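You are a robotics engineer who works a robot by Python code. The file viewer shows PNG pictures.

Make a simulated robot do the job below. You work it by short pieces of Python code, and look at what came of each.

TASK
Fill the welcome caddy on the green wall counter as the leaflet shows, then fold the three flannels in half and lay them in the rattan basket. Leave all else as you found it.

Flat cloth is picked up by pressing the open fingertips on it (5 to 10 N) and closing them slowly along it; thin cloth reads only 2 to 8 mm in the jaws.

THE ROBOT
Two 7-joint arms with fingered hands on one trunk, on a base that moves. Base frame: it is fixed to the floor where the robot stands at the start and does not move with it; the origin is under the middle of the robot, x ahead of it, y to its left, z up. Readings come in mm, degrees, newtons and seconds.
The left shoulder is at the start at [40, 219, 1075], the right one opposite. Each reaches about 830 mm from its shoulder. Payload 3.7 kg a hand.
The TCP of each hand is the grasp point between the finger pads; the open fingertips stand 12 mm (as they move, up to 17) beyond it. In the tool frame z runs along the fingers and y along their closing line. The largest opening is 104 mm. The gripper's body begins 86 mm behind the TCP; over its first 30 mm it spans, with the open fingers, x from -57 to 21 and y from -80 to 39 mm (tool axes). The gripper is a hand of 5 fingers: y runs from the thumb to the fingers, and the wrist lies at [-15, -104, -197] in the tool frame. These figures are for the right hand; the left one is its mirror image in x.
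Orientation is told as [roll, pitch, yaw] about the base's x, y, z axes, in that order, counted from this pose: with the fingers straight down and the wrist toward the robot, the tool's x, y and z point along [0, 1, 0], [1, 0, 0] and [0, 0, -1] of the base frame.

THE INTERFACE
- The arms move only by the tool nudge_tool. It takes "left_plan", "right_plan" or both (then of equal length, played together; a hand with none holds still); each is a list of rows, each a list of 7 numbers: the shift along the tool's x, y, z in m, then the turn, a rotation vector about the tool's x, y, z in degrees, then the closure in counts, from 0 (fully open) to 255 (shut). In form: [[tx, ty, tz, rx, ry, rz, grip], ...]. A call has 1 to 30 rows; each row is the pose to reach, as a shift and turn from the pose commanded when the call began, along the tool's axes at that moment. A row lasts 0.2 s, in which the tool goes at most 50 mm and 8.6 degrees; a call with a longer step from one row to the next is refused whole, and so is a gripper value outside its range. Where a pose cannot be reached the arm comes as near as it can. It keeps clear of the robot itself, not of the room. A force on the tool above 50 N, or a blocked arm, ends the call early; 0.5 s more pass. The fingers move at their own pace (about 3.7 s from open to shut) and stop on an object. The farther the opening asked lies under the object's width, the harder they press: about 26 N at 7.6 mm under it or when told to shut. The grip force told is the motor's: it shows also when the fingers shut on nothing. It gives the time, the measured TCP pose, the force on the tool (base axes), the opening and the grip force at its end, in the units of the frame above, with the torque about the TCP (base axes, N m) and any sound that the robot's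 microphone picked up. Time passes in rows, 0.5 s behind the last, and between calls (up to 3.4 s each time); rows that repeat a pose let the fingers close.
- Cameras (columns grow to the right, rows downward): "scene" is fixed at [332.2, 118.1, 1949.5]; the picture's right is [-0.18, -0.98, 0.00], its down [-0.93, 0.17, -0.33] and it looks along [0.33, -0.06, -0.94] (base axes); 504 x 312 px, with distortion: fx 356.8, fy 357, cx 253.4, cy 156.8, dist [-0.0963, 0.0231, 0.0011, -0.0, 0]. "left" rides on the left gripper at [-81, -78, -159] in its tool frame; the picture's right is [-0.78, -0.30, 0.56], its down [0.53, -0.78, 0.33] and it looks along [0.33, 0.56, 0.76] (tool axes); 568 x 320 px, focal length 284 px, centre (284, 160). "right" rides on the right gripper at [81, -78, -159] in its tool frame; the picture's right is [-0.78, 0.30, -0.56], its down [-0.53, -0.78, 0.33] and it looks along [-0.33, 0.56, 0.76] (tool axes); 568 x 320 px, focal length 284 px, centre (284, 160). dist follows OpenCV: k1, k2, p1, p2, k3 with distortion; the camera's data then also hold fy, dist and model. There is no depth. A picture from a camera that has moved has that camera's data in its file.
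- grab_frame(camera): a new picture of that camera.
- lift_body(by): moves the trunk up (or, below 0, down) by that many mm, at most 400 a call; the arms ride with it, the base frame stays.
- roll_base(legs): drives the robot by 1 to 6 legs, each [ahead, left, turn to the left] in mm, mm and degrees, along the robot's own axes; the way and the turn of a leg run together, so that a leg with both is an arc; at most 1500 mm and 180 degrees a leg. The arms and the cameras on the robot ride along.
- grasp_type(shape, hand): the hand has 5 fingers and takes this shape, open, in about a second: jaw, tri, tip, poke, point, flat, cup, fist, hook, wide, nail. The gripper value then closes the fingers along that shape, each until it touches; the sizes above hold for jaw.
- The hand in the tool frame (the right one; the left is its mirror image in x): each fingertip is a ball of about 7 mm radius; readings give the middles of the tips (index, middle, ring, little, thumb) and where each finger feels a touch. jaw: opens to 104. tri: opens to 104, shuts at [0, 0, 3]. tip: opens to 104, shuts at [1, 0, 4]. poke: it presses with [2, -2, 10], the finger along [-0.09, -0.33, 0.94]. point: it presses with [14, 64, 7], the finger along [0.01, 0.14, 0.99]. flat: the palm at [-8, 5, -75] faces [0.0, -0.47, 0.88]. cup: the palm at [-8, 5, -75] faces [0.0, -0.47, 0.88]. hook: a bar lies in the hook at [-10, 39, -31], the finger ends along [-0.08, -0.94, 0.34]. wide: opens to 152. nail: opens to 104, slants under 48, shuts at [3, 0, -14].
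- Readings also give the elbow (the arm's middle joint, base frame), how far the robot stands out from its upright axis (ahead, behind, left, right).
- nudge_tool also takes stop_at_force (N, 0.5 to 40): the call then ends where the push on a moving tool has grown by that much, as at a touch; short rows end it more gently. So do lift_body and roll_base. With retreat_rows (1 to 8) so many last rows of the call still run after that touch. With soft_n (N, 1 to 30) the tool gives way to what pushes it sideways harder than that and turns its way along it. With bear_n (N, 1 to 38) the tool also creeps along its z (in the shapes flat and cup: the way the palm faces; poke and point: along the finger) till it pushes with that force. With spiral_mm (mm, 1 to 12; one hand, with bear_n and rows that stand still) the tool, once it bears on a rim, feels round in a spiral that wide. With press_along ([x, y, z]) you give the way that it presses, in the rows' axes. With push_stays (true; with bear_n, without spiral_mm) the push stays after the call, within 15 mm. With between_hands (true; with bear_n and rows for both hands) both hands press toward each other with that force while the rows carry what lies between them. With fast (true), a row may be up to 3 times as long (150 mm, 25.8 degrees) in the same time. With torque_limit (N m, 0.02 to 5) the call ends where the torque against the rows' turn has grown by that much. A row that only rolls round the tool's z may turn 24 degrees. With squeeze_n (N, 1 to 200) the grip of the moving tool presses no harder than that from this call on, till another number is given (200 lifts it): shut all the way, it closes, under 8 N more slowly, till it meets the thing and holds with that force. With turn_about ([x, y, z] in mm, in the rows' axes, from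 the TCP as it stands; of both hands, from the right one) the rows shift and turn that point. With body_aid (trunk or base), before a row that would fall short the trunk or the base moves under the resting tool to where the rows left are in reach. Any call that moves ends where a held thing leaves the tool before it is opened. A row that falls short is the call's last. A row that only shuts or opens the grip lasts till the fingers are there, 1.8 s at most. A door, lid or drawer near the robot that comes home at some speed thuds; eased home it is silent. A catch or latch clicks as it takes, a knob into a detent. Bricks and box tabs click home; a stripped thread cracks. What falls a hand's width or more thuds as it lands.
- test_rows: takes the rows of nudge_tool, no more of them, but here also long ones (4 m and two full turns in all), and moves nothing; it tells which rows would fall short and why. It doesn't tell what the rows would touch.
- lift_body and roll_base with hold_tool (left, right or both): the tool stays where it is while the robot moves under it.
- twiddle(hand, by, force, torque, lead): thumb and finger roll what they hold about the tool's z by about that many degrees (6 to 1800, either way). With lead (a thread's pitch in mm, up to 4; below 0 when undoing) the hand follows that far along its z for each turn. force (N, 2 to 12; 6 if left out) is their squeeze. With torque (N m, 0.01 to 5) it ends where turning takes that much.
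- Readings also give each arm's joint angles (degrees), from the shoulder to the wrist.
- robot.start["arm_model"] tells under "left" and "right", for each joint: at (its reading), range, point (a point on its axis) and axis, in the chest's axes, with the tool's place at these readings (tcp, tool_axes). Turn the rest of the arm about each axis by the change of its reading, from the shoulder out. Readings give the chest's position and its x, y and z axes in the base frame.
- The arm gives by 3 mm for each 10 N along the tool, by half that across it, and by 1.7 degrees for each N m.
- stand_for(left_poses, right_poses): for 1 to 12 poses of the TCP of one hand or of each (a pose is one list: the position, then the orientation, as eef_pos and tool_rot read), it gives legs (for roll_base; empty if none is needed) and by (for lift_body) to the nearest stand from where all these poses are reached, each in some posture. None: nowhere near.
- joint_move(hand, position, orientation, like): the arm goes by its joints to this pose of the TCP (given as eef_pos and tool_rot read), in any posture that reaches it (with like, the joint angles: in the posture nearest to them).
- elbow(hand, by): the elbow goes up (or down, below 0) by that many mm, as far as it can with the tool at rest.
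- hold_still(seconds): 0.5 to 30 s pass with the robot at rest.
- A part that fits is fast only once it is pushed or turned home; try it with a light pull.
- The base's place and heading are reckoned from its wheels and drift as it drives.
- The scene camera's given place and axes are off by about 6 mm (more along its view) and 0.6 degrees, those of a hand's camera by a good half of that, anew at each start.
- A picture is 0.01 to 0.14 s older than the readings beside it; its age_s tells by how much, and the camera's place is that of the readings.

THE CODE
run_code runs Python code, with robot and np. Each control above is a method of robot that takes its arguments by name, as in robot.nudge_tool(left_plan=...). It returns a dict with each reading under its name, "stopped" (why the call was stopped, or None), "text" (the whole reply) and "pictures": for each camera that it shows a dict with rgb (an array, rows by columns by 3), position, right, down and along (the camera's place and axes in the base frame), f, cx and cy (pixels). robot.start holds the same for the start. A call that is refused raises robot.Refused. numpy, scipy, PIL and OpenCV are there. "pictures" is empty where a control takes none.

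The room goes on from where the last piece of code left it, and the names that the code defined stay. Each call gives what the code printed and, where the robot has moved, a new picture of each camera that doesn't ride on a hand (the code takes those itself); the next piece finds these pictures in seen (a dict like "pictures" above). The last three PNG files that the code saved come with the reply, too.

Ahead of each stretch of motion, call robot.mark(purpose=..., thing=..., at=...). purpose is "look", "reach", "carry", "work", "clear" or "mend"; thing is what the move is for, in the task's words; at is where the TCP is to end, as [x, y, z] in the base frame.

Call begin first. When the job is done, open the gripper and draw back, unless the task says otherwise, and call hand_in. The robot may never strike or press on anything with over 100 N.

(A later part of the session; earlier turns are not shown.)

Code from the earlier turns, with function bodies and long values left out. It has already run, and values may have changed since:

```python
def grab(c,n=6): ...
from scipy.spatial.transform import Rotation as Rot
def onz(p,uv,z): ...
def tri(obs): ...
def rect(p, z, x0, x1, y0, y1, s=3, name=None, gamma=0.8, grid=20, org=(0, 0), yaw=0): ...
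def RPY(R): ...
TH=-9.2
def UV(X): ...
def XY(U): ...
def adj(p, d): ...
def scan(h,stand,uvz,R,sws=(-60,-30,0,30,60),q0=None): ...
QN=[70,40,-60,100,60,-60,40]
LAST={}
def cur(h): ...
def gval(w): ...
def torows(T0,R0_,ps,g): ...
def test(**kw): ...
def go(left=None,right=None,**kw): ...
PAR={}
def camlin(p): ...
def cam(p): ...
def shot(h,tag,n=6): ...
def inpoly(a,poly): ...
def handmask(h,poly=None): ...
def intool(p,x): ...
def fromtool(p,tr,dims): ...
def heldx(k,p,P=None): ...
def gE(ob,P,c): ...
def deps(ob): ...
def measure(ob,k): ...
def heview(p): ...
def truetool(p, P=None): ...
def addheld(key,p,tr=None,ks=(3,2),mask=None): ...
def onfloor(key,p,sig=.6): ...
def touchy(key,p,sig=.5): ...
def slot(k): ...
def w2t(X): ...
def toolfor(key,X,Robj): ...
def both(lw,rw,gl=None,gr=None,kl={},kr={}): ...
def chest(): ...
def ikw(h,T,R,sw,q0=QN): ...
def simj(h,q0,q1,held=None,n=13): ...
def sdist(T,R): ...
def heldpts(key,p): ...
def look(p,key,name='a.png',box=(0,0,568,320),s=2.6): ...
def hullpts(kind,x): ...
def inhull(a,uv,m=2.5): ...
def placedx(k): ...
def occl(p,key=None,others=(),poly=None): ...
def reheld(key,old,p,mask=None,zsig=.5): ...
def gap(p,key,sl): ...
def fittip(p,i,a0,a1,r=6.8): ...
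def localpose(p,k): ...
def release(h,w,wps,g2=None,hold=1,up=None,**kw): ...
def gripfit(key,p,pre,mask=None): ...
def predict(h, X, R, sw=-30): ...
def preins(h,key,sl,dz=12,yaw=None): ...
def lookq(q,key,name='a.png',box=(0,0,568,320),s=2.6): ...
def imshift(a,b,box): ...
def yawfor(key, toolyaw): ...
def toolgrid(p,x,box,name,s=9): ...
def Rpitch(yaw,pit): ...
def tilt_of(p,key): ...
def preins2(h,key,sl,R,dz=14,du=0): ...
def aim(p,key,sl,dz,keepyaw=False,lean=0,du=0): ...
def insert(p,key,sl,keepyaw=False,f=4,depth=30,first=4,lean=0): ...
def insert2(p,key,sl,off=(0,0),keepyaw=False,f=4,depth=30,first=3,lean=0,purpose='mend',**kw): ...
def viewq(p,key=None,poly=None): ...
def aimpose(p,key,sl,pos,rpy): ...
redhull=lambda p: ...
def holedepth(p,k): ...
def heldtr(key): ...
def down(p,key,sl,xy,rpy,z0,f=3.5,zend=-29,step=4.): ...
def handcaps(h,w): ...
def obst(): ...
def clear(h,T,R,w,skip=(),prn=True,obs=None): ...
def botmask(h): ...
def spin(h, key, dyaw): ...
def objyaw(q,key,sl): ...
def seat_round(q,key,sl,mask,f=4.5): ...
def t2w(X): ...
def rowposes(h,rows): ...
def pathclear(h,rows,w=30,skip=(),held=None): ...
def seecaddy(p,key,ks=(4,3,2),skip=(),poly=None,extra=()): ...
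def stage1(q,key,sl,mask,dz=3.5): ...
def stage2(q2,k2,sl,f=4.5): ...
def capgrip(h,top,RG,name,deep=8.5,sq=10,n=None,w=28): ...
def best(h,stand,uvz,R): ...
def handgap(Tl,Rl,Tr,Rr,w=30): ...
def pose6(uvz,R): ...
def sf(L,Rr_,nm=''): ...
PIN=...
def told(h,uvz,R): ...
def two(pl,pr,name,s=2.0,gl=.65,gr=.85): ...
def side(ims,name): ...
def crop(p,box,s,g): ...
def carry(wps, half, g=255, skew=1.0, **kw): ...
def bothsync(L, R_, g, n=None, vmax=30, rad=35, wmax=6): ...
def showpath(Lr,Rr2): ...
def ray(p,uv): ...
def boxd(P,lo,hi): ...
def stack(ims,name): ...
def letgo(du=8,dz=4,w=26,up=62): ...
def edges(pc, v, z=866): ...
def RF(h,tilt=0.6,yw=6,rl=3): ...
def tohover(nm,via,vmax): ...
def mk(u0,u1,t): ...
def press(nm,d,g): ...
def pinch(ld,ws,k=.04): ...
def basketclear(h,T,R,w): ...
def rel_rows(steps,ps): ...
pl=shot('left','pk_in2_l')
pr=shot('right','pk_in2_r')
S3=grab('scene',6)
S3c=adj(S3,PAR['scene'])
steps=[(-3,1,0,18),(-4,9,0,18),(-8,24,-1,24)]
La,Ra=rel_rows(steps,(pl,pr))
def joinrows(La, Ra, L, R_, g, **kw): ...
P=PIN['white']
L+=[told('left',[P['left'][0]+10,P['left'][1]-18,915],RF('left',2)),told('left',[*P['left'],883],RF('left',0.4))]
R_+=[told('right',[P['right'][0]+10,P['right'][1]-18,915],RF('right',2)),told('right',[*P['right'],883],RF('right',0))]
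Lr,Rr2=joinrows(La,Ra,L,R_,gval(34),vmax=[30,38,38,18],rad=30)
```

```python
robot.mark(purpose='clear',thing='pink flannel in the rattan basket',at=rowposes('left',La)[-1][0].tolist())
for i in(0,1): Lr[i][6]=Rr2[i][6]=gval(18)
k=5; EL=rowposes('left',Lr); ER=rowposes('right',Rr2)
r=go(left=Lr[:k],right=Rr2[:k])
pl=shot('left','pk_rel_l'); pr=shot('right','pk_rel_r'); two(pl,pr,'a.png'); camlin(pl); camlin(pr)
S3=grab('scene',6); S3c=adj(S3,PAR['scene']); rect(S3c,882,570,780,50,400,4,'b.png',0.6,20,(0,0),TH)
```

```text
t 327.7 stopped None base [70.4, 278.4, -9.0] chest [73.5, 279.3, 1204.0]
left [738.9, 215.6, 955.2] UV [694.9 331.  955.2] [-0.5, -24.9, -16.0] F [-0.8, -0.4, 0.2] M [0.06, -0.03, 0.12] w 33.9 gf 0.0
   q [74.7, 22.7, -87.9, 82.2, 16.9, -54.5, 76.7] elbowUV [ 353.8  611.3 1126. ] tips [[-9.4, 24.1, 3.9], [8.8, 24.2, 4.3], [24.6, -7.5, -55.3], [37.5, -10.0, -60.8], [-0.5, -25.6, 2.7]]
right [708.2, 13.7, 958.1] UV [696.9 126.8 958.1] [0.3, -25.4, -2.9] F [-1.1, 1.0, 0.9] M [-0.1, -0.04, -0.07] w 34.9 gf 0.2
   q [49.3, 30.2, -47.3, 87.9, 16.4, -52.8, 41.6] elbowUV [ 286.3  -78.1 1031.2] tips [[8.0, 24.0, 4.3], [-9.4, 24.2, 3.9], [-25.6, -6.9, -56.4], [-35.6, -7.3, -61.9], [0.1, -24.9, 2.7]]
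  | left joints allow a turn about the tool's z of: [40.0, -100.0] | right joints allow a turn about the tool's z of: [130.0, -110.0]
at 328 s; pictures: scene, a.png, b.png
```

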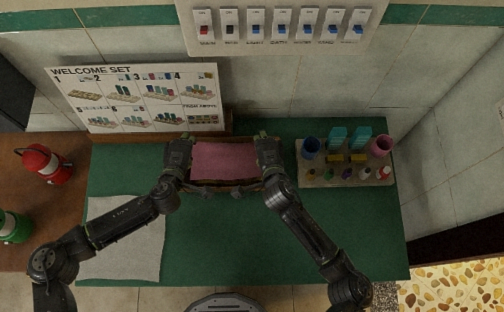

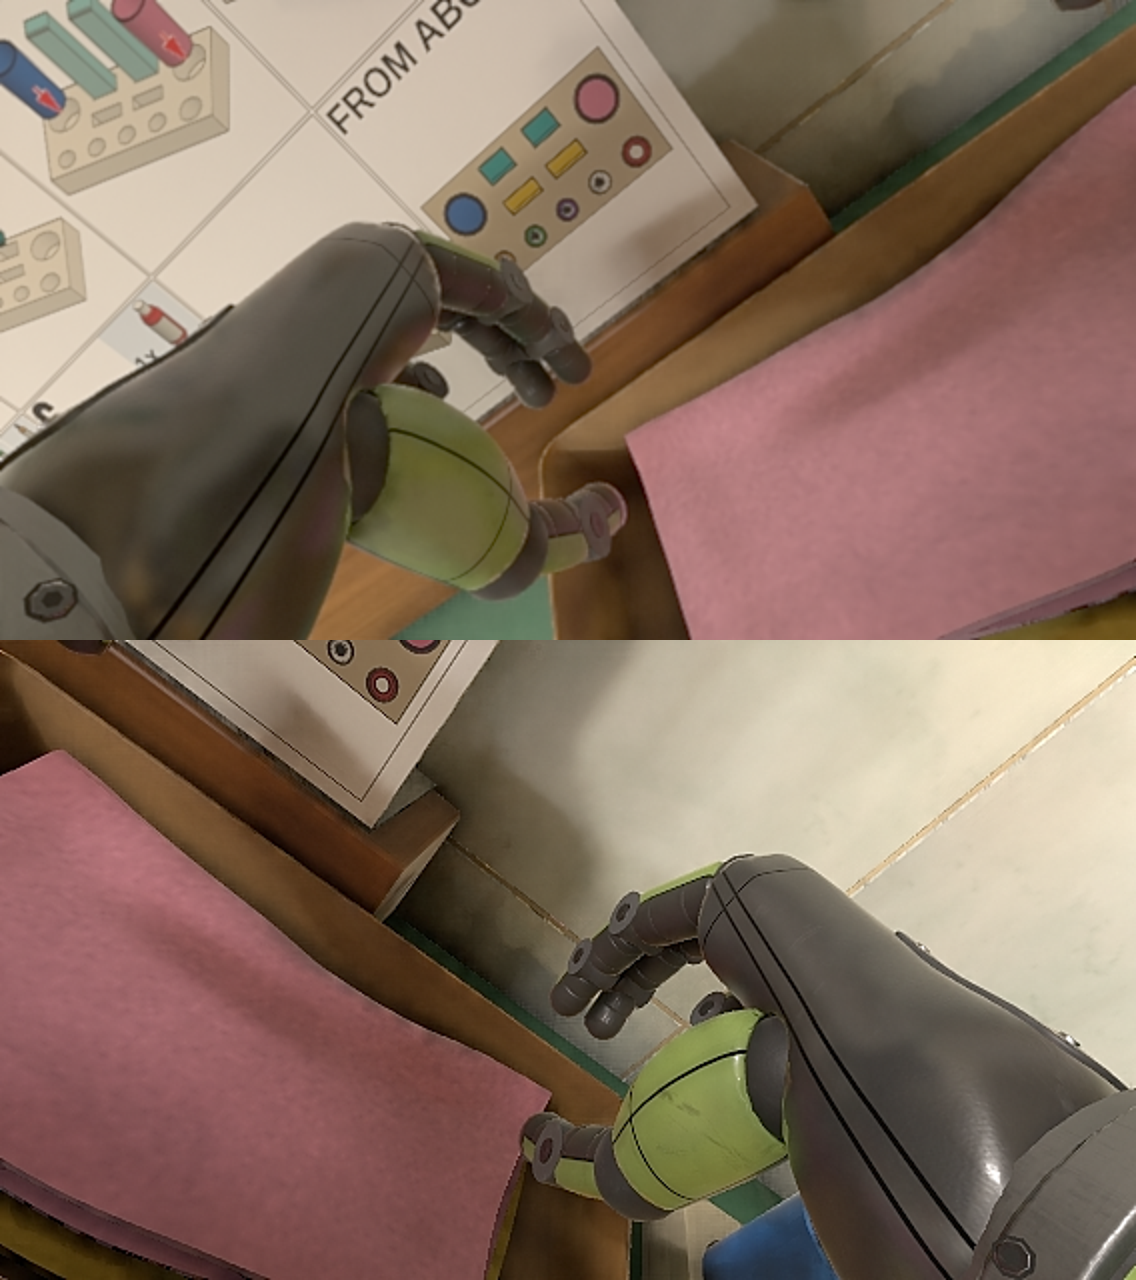

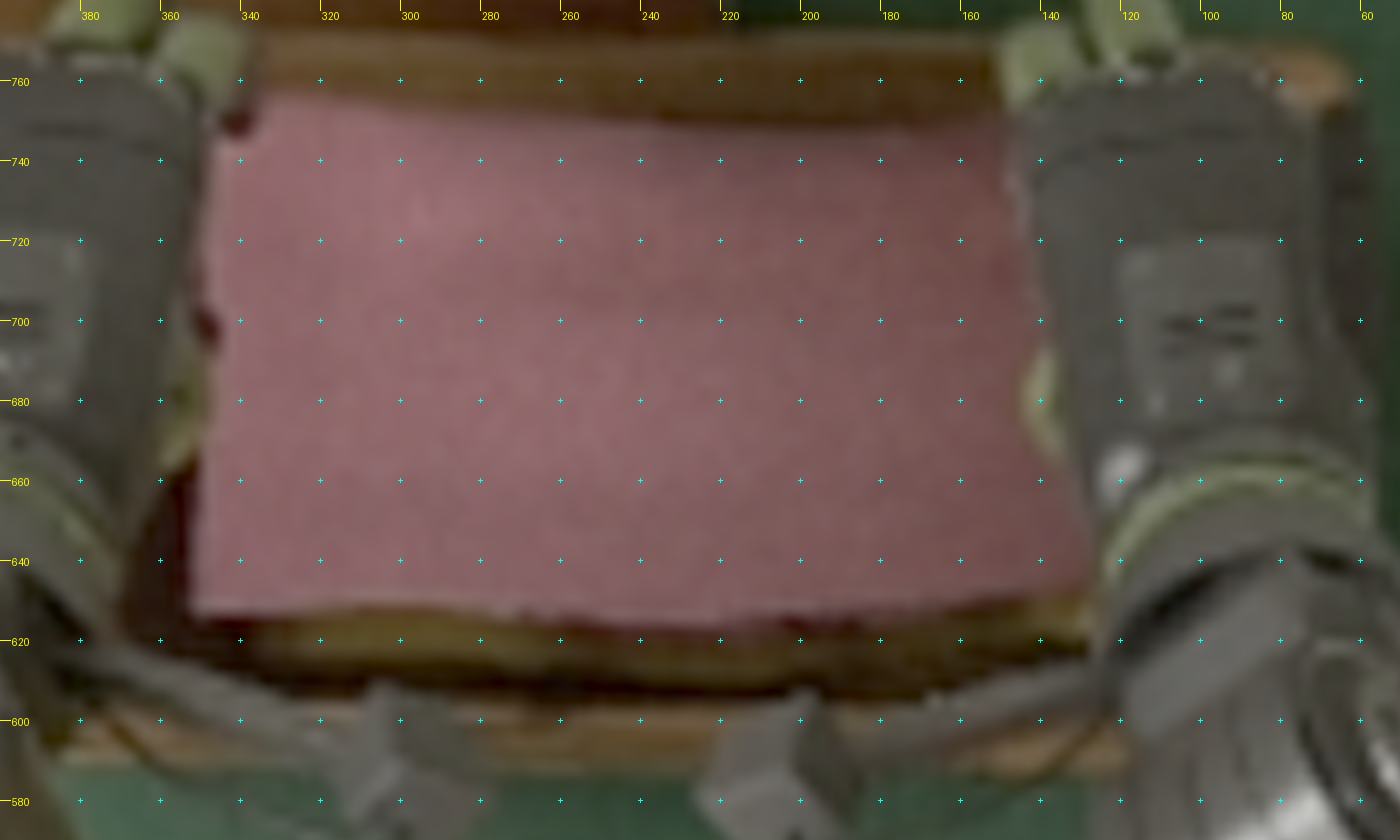

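```python
X,e=tri([(cam(pl),(313,218)),(cam(pr),(31,55.5))]); print('pink fold, left corner',UV(X),e)
PR_rel=cam(pr)
Lr=torows(*cur('left'),EL[k:],gval(34)); Rr2=torows(*cur('right'),ER[k:],gval(34))
robot.mark(purpose='reach',thing='white flannel',at=EL[-1][0].tolist())
r=go(left=Lr,right=Rr2)
pl=shot('left','wh_pre_l'); pr=shot('right','wh_pre_r'); camlin(pl); camlin(pr)
for p in(pl,pr): print(UV(truetool(p)[0]))
a=rect(cam(pl),866,300,620,400,720,2.4,None,0.75,20,(0,0),TH); b=rect(cam(pr),866,300,620,400,720,2.4,None,0.9,20,(0,0),TH); side([a,b],'a.png')
S3=grab('scene',8); S3c=adj(S3,PAR['scene']); rect(S3c,882,570,780,50,400,4,'b.png',0.6,20,(0,0),TH); two(pl,pr,'c.png')
```

```text
pink fold, left corner [749.8 344.2 898.8] [0.2, 0.2]
t 331.6 stopped None base [70.4, 278.4, -9.0] chest [72.2, 283.4, 1203.2]
left [557.8, 568.3, 880.3] UV [459.8 650.2 880.3] [-3.7, -0.8, -15.6] F [0.1, -0.1, 0.2] M [0.02, 0.02, 0.01] w 33.9 gf 0.0
   q [71.3, 83.6, -95.3, 114.5, 54.0, -35.8, 43.2] elbowUV [ 116.4  820.2 1184.1] tips [[-9.4, 24.1, 3.9], [8.8, 24.2, 4.3], [24.6, -7.5, -55.3], [37.5, -10.0, -60.8], [-0.5, -25.6, 2.7]]
right [520.7, 366.9, 883.2] UV [455.3 445.4 883.2] [2.8, -0.5, -3.5] F [-0.4, -0.1, -0.2] M [0.01, -0.07, 0.0] w 34.9 gf 0.0
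   q [56.6, -5.5, -80.0, 89.9, 18.9, -92.5, 79.6] elbowUV [ 328.2  119.1 1033.9] tips [[8.0, 24.0, 4.3], [-9.4, 24.2, 3.9], [-24.8, -7.4, -55.8], [-35.6, -7.3, -61.9], [0.1, -24.9, 2.7]]
  | left joints allow a turn about the tool's z of: [10.0, -140.0] | right joints allow a turn about the tool's z of: [30.0, -150.0]
[461.8 657.  881.7]
[455.6 448.5 882.5]
at 332 s; pictures: scene, a.png, b.png, c.png
```

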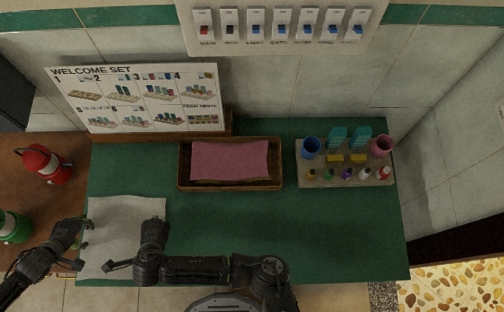

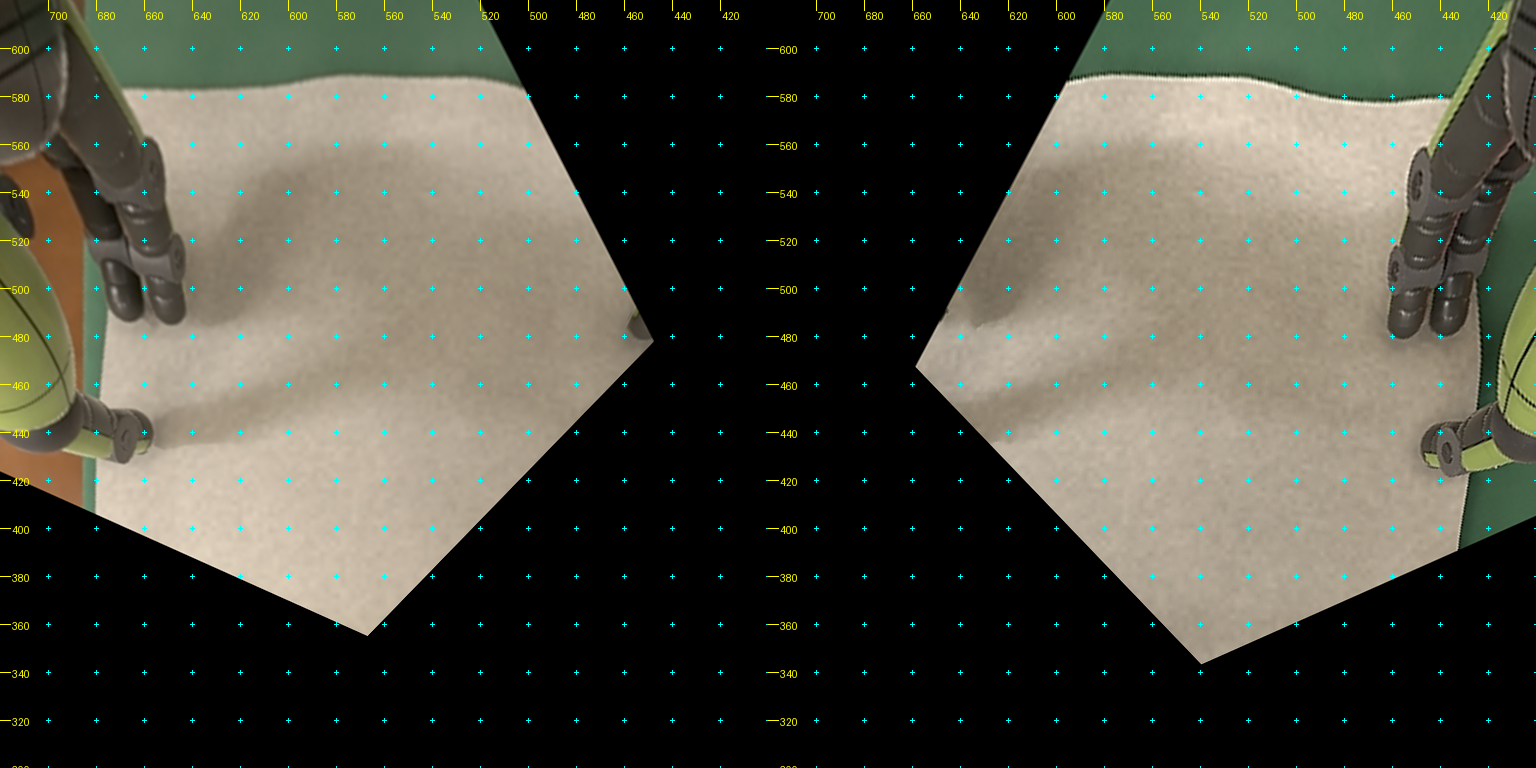

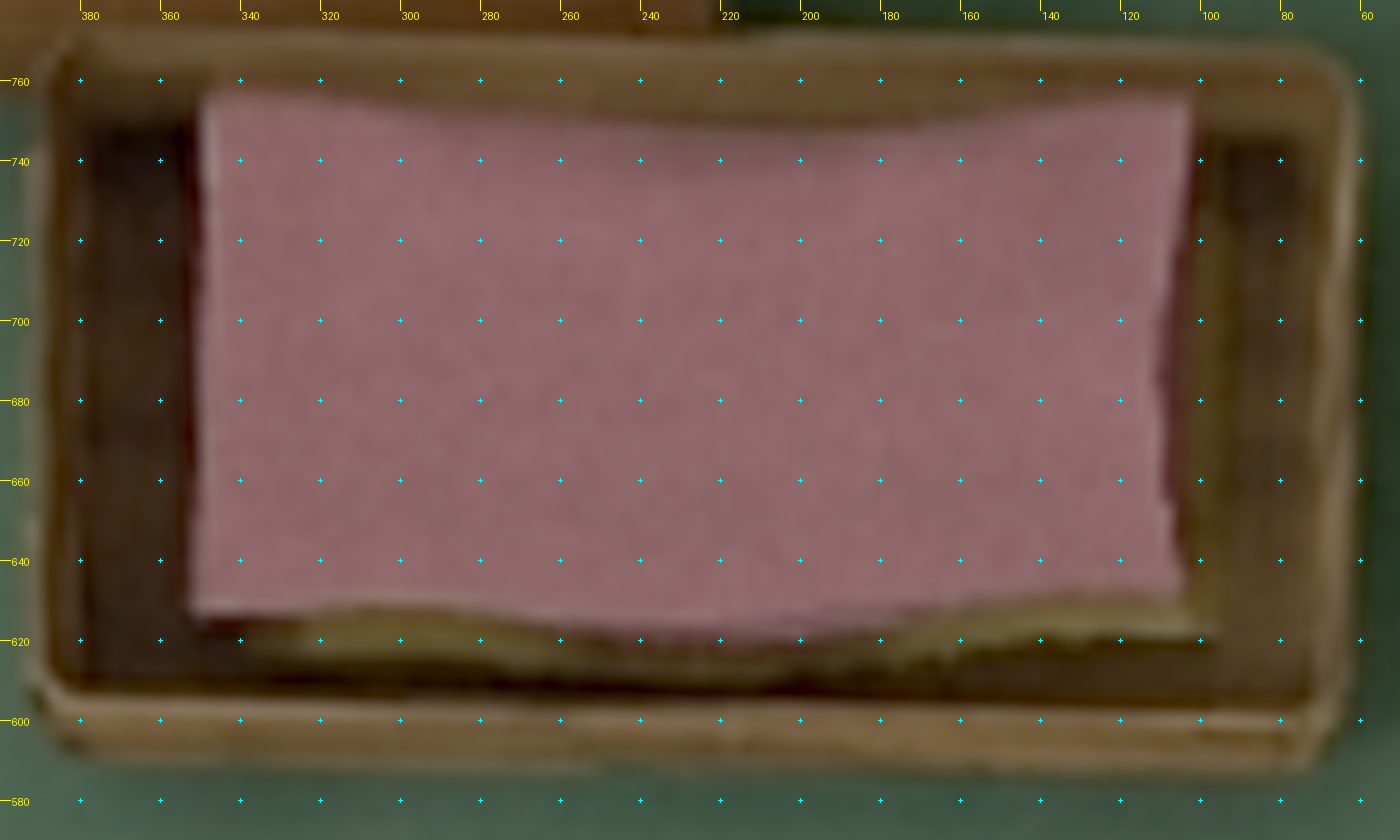

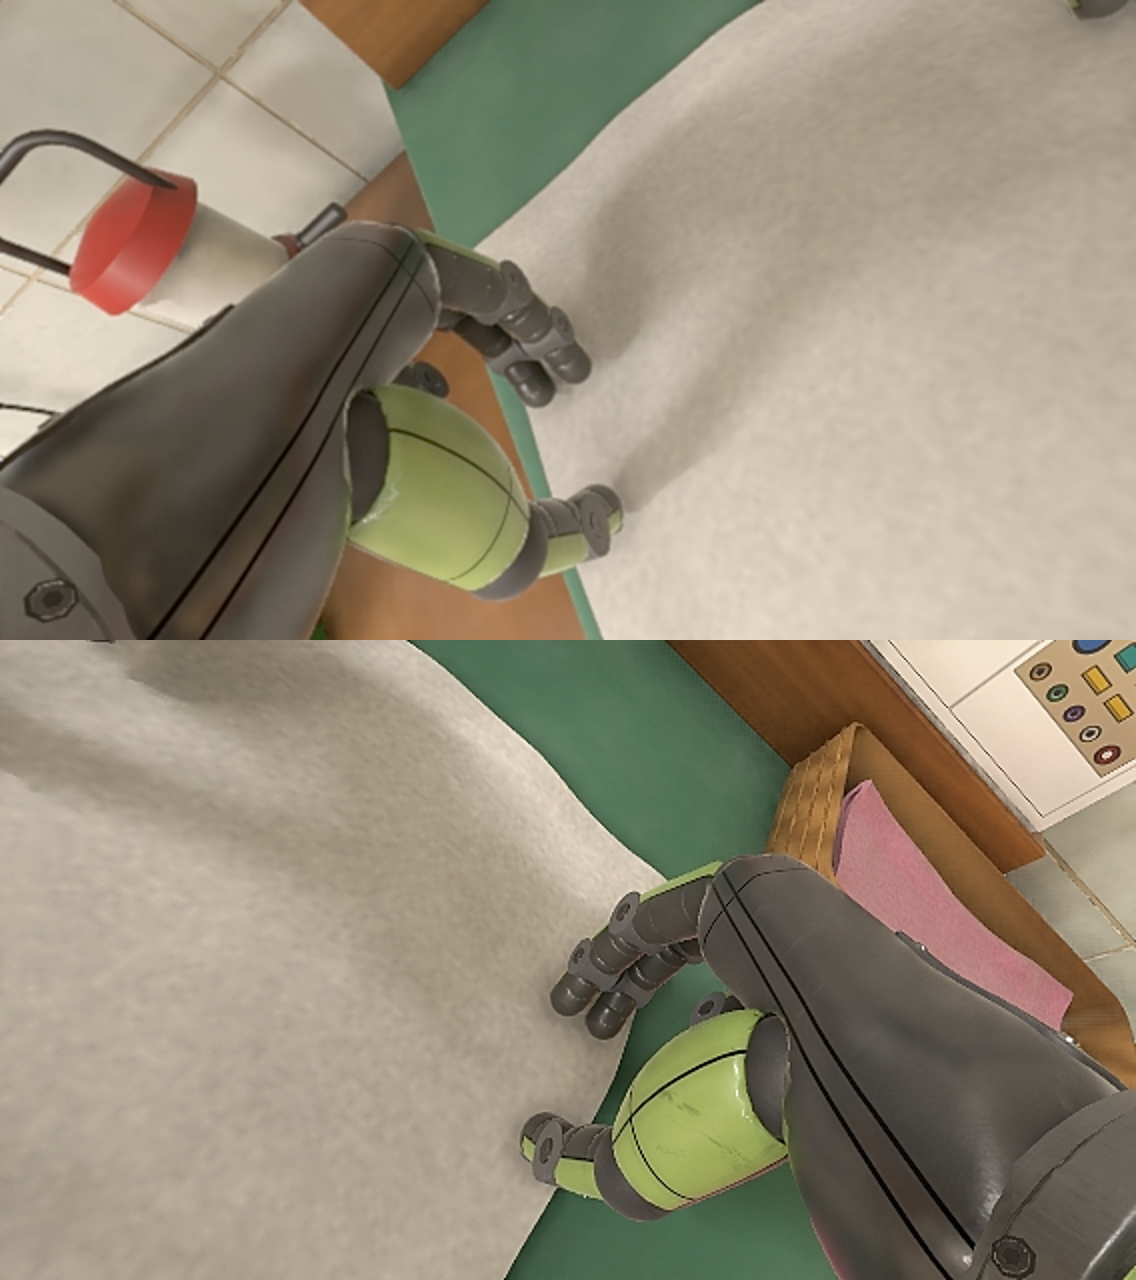

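```python
ld=press('white',{'left':(-1.3,-0.5,-4.7),'right':(-0.8,0,-5.5)},gval(34))
```

```text
t 332.9 stopped None base [70.4, 278.4, -9.0] chest [70.3, 282.4, 1203.3]
left [556.9, 567.8, 873.1] UV [459.  649.5 873.1] [-3.5, -1.0, -15.6] F [-0.8, 1.0, 8.0] M [0.09, 0.1, 0.04] w 34.6 gf 0.0
   q [70.2, 82.9, -95.6, 113.8, 52.2, -34.7, 44.5] elbowUV [ 118.7  819.5 1182. ] tips [[-7.7, 24.5, 4.3], [8.8, 24.2, 4.3], [24.6, -7.5, -55.3], [37.5, -10.0, -60.8], [0.1, -26.2, 2.3]]
right [519.9, 367.5, 875.0] UV [454.5 445.9 875. ] [2.9, -0.8, -3.5] F [-0.9, -1.4, 9.2] M [-0.05, 0.04, -0.02] w 34.9 gf 0.1
   q [55.7, -5.6, -80.6, 88.9, 18.0, -91.3, 79.7] elbowUV [ 325.2  119.6 1030.1] tips [[9.5, 23.8, 3.7], [-9.4, 24.2, 3.9], [-24.8, -7.4, -55.8], [-35.6, -7.3, -61.9], [0.1, -24.9, 2.7]]
  | left joints allow a turn about the tool's z of: [10.0, -140.0] | right joints allow a turn about the tool's z of: [30.0, -140.0]
left load centre along u, force [-10.1   7.8]
right load centre along u, force [-10.2   9.4]
at 333 s; pictures: scene
```

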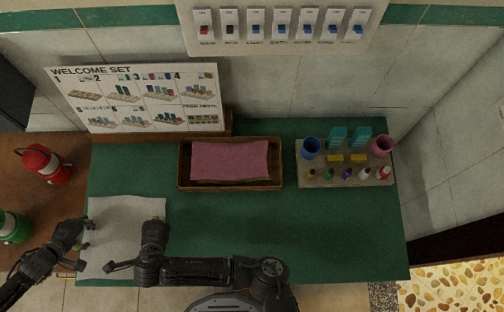

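```python
r=pinch(ld,(30,26,22,18,14,9))
pl=shot('left','wh_pin_l'); pr=shot('right','wh_pin_r'); two(pl,pr,'a.png',gl=.9,gr=1.1); camlin(pl); camlin(pr)
for p in(pl,pr): print(UV(truetool(p)[0]))
S3=grab('scene',6); S3c=adj(S3,PAR['scene']); rect(S3c,866,300,620,400,720,3,'b.png',0.8,20,(0,0),TH)
side([crop(pl,(235,140,365,265),6,.8),crop(pr,(205,140,335,265),6,1)],'c.png')
```

```text
t 335.8 stopped None base [70.4, 278.4, -9.0] chest [71.6, 281.9, 1202.9]
left [558.5, 566.4, 872.6] UV [460.8 648.4 872.6] [-3.7, -1.0, -15.7] F [3.0, -2.4, 6.8] M [-0.01, -0.11, 0.03] w 9.0 gf 19.6
   q [70.1, 82.8, -95.5, 113.7, 52.2, -34.5, 44.5] elbowUV [ 119.6  819.8 1181.9] tips [[-8.1, 12.3, 3.7], [8.3, 10.4, 3.2], [24.8, -5.3, -65.1], [37.0, -5.7, -70.1], [-1.8, -4.5, 0.8]]
right [521.6, 368.3, 874.1] UV [456.  447.  874.1] [3.1, -0.7, -3.5] F [1.9, 0.3, 7.8] M [-0.09, -0.09, -0.02] w 9.0 gf 19.5
   q [55.6, -5.6, -80.4, 88.7, 17.8, -91.0, 79.6] elbowUV [ 325.   119.6 1029. ] tips [[8.0, 10.9, 2.5], [-9.1, 11.9, 2.9], [-24.9, -4.4, -63.9], [-36.1, -5.5, -69.9], [0.4, -6.6, 1.1]]
  | left joints allow a turn about the tool's z of: [10.0, -140.0] | right joints allow a turn about the tool's z of: [30.0, -140.0]
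[463.1 655.2 874. ]
[456.4 449.7 873.3]
at 336 s; pictures: scene, a.png, b.png, c.png
```

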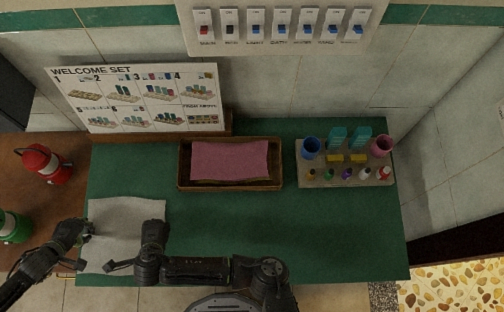

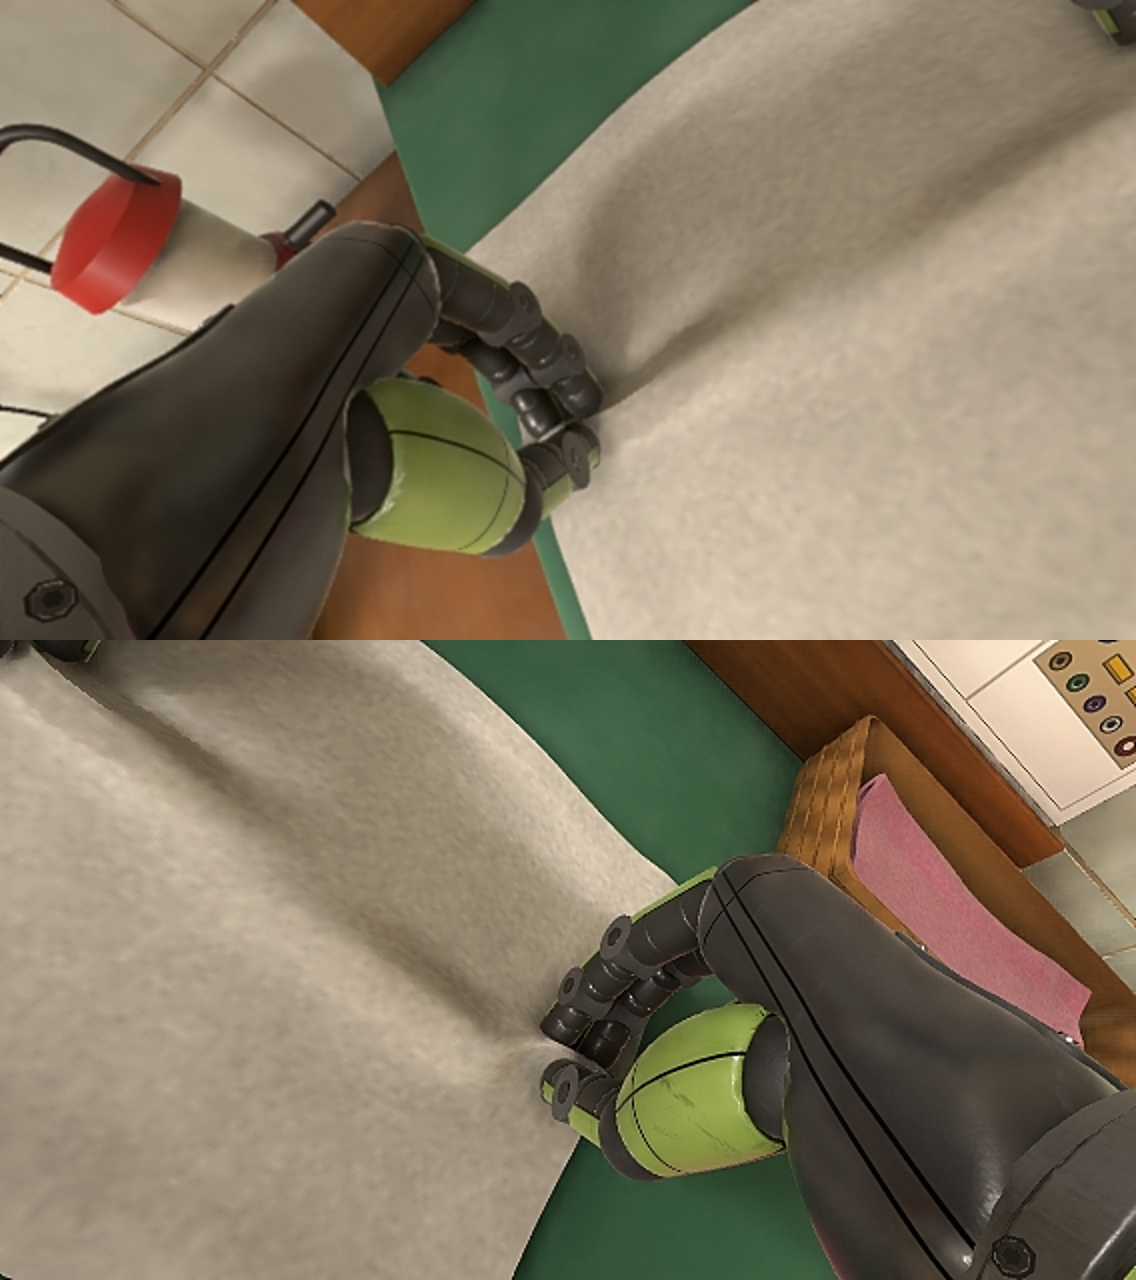

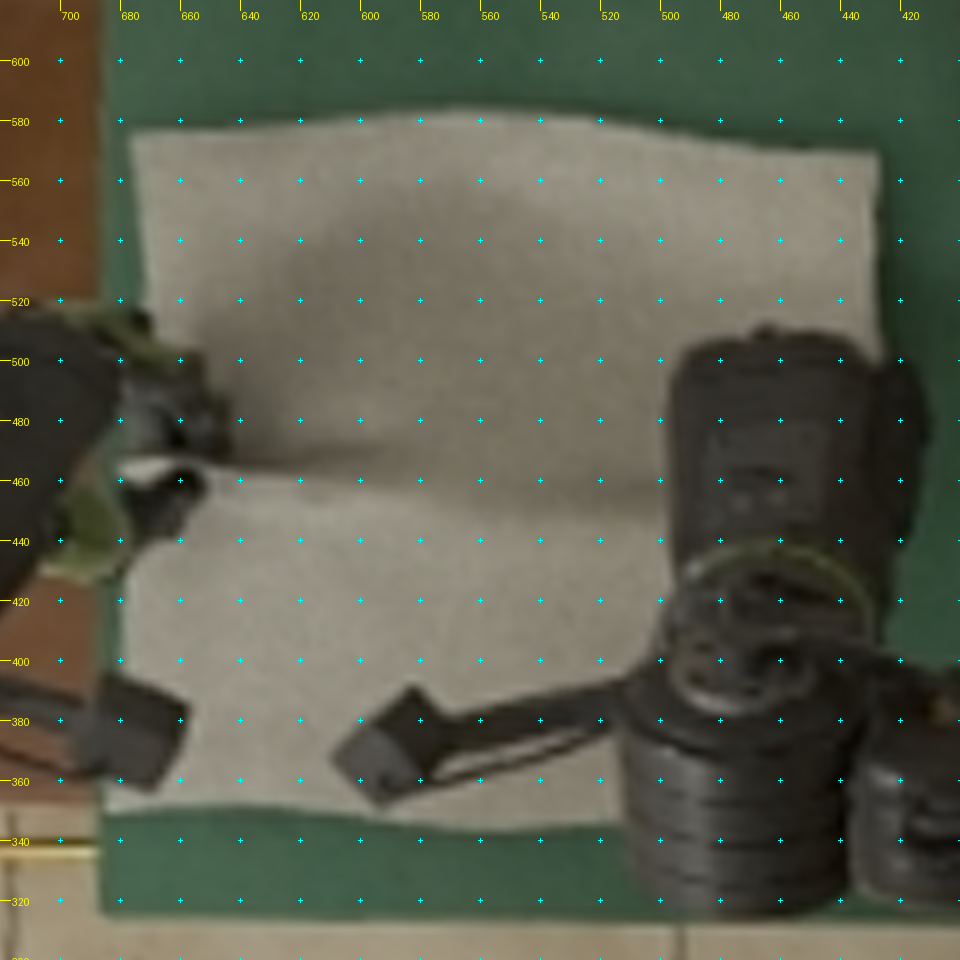

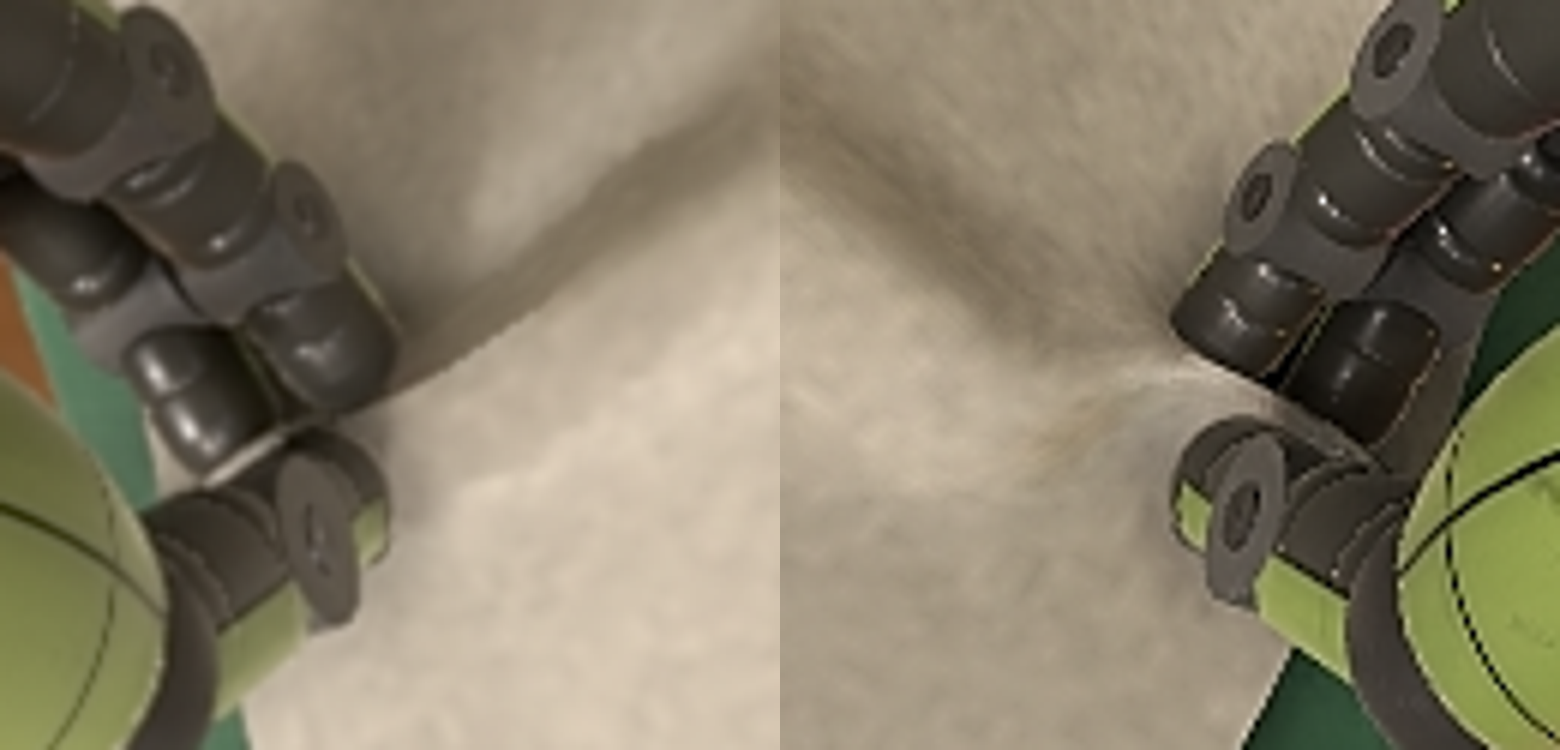

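```python
Tl,Rl=cur('left'); Tr,Rr=cur('right')
L,R_=carry([(468,525,1002,1),(505,300,1004,3),(535,224,1002,5)],102.0,skew=2)
L=[(Tl+[0,0,105],Rl)]+L; R_=[(Tr+[0,0,105],Rr)]+R_
Lr,Rr2=bothsync(L,R_,255,vmax=[19,24,32,26],rad=25); print(len(Lr)); showpath(Lr,Rr2); t_=test(left=Lr,right=Rr2)
assert 'every row is in reach' in t_['text']
robot.mark(purpose='carry',thing='fold the white flannel in half and take it to the rattan basket',at=L[-1][0].tolist())
r=go(left=Lr,right=Rr2)
pl=shot('left','wh_up_l'); pr=shot('right','wh_up_r'); two(pl,pr,'a.png',gl=.8,gr=1); camlin(pl); camlin(pr)
for p in(pl,pr): print(UV(truetool(p)[0]))
S3=grab('scene',6); crop(S3,(140,110,340,290),6,.7).save('b.png')
```

```text
19
[458.0, 548.0, 881.0] 201.5 18 | [458.0, 548.0, 895.0] 201.5 18 | [458.0, 548.0, 914.0] 201.5 18 | [458.0, 548.0, 934.0] 201.5 18 | [458.0, 548.0, 953.0] 201.5 18 | [459.0, 547.0, 971.0] 201.5 18 | [462.0, 536.0, 988.0] 201.3 17 | [467.0, 515.0, 1000.0] 201.0 16 | [472.0, 485.0, 1002.0] 200.9 16 | [477.0, 454.0, 1002.0] 201.0 16 | [482.0, 422.0, 1003.0] 201.0 16 | [487.0, 390.0, 1003.0] 201.0 16 | [492.0, 359.0, 1003.0] 201.0 16 | [497.0, 327.0, 1004.0] 201.0 16 | [503.0, 297.0, 1004.0] 201.0 16 | [512.0, 271.0, 1003.0] 201.1 16 | [521.0, 247.0, 1003.0] 201.2 16 | [529.0, 228.0, 1002.0] 201.3 16 | [532.0, 219.0, 1002.0] 201.3 16 | 
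every row is in reach
left fingertips at the last pose, as now bent (base frame): [[585.0, 220.0, 992.0], [590.0, 236.0, 992.0], [575.0, 260.0, 1058.0], [577.0, 273.0, 1063.0], [572.0, 231.0, 994.0]]
right fingertips at the last pose, as now bent (base frame): [[555.0, 38.0, 997.0], [554.0, 22.0, 997.0], [532.0, 4.0, 1061.0], [529.0, -8.0, 1067.0], [537.0, 33.0, 998.0]]
t 340.7 stopped None base [70.4, 278.4, -9.0] chest [72.9, 279.1, 1202.8]
left [576.9, 230.3, 995.1] UV [532.7 319.6 995.1] [-2.7, -4.3, -15.2] F [-0.2, -0.5, -0.2] M [0.06, -0.02, 0.07] w 7.7 gf 20.4
   q [83.8, 29.0, -86.4, 110.5, 45.3, -80.1, 78.8] elbowUV [ 349.9  643.2 1174.1] tips [[-8.1, 12.3, 3.7], [8.3, 10.4, 3.2], [24.8, -5.3, -65.1], [37.0, -5.7, -70.1], [-1.8, -4.5, 0.8]]
right [543.9, 30.7, 999.0] UV [532.  117.3 999. ] [2.5, -4.9, -3.4] F [-0.4, 0.0, 0.2] M [0.0, -0.02, 0.01] w 6.7 gf 19.7
   q [79.3, 53.0, -80.2, 118.3, 48.9, -71.2, 64.4] elbowUV [ 268.1 -172.3 1167.8] tips [[7.4, 9.7, 5.0], [-9.5, 10.1, 3.2], [-24.4, -3.7, -65.7], [-37.4, -6.2, -70.3], [0.4, -6.6, 1.1]]
  | left joints allow a turn about the tool's z of: [210.0, -120.0] | right joints allow a turn about the tool's z of: [120.0, -210.0]
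[537.2 326.4 996.5]
[532.6 121.1 997.7]
at 341 s; pictures: scene, a.png, b.png
```

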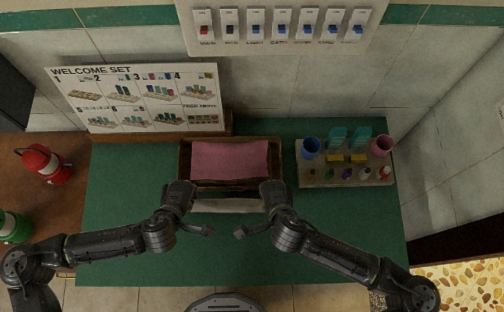

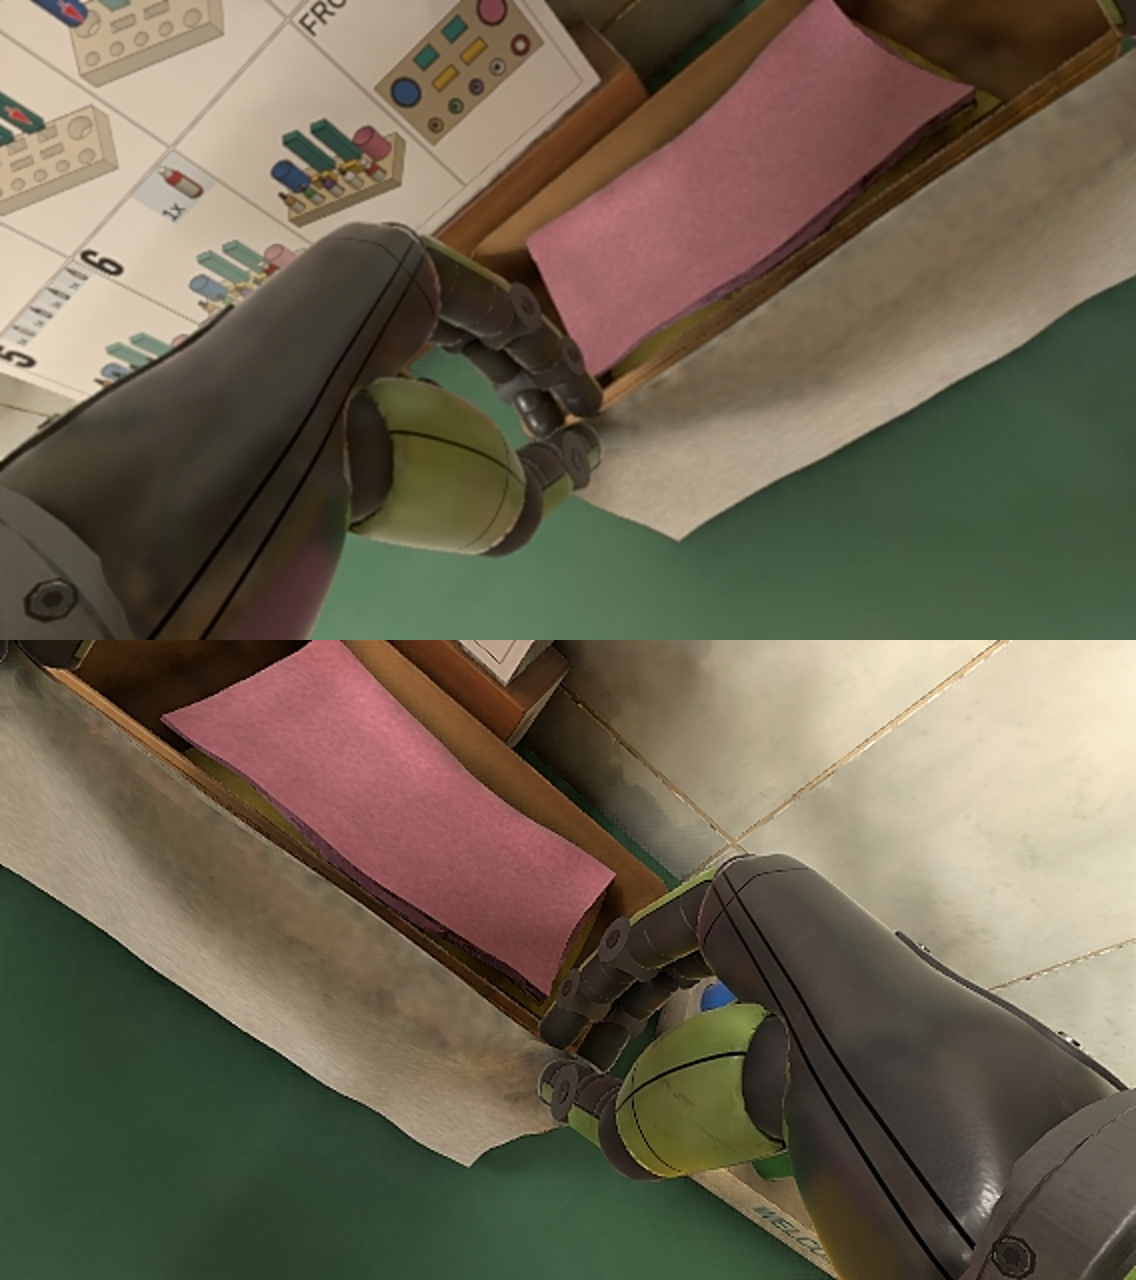

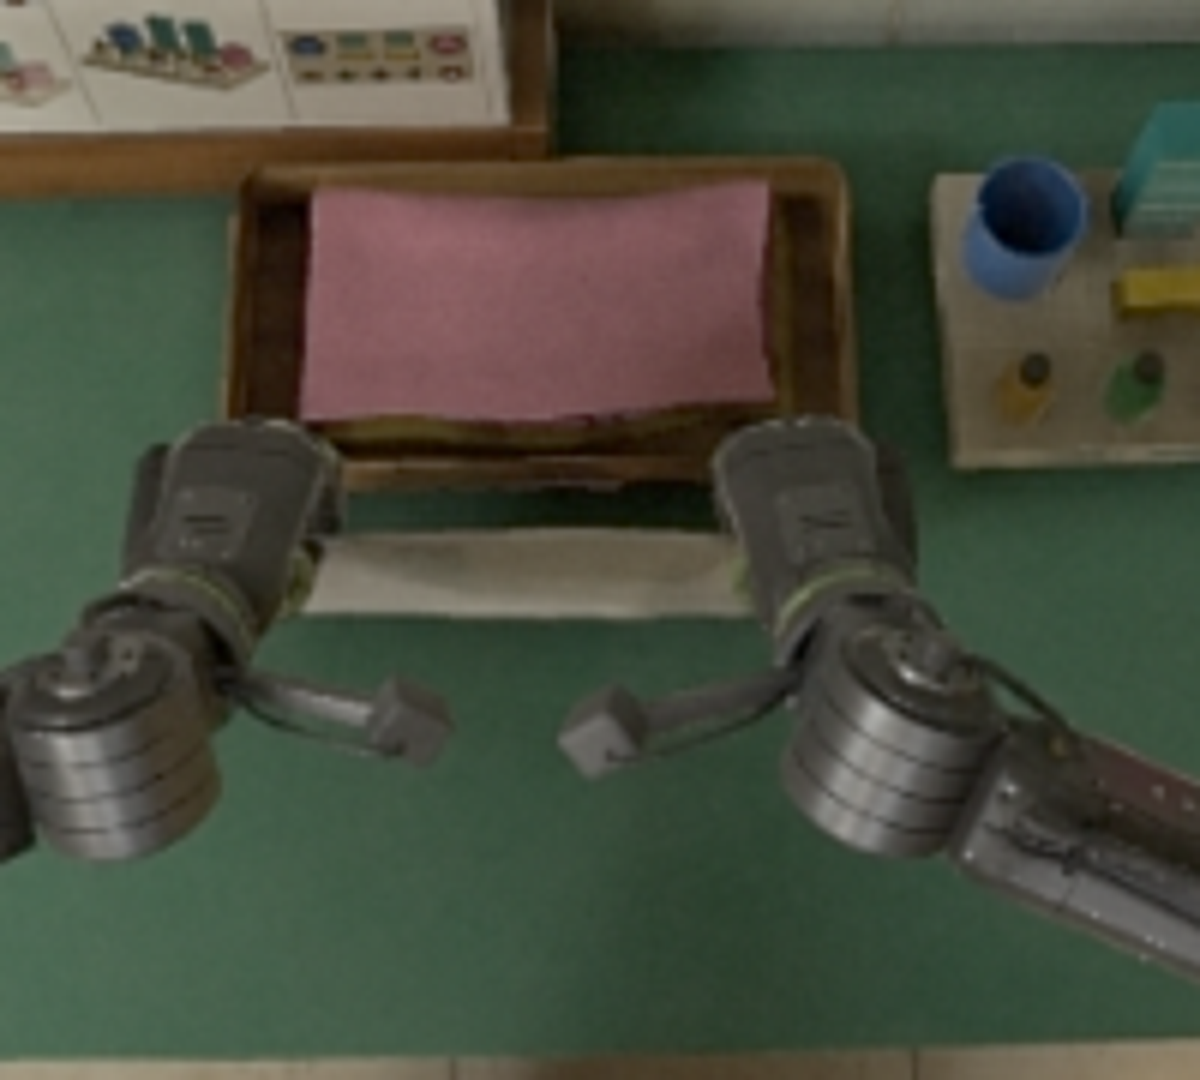

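```python
S3c=adj(S3,PAR['scene'])
for nm,ob in(('near-left',[(cam(pr),(81,39.3)),(S3c,(189.9,179.2))]),('near-right',[(cam(pl),(487.5,44.5)),(cam(pr),(272.5,177))]),('far-left',[(cam(pl),(263,121.3)),(S3c,(191.7,140.5))]),('far-right',[(cam(pr),(307,118)),(S3c,(267.8,139.5))])):
    X,e=tri(ob); print(nm,UV(X),e)
stack([crop(pl,(300,0,520,130),6,.55),crop(pr,(70,20,320,200),5,.6)],'a.png')
```

```text
near-left [627.  349.1 887.3] [0.6, 0.6]
near-right [628.2 108.4 892.7] [0.5, 0.5]
far-left [755.1 347.2 890.8] [0.2, 0.2]
far-right [750.1 102.7 895.5] [0.2, 0.2]
at 341 s; pictures: a.png
```

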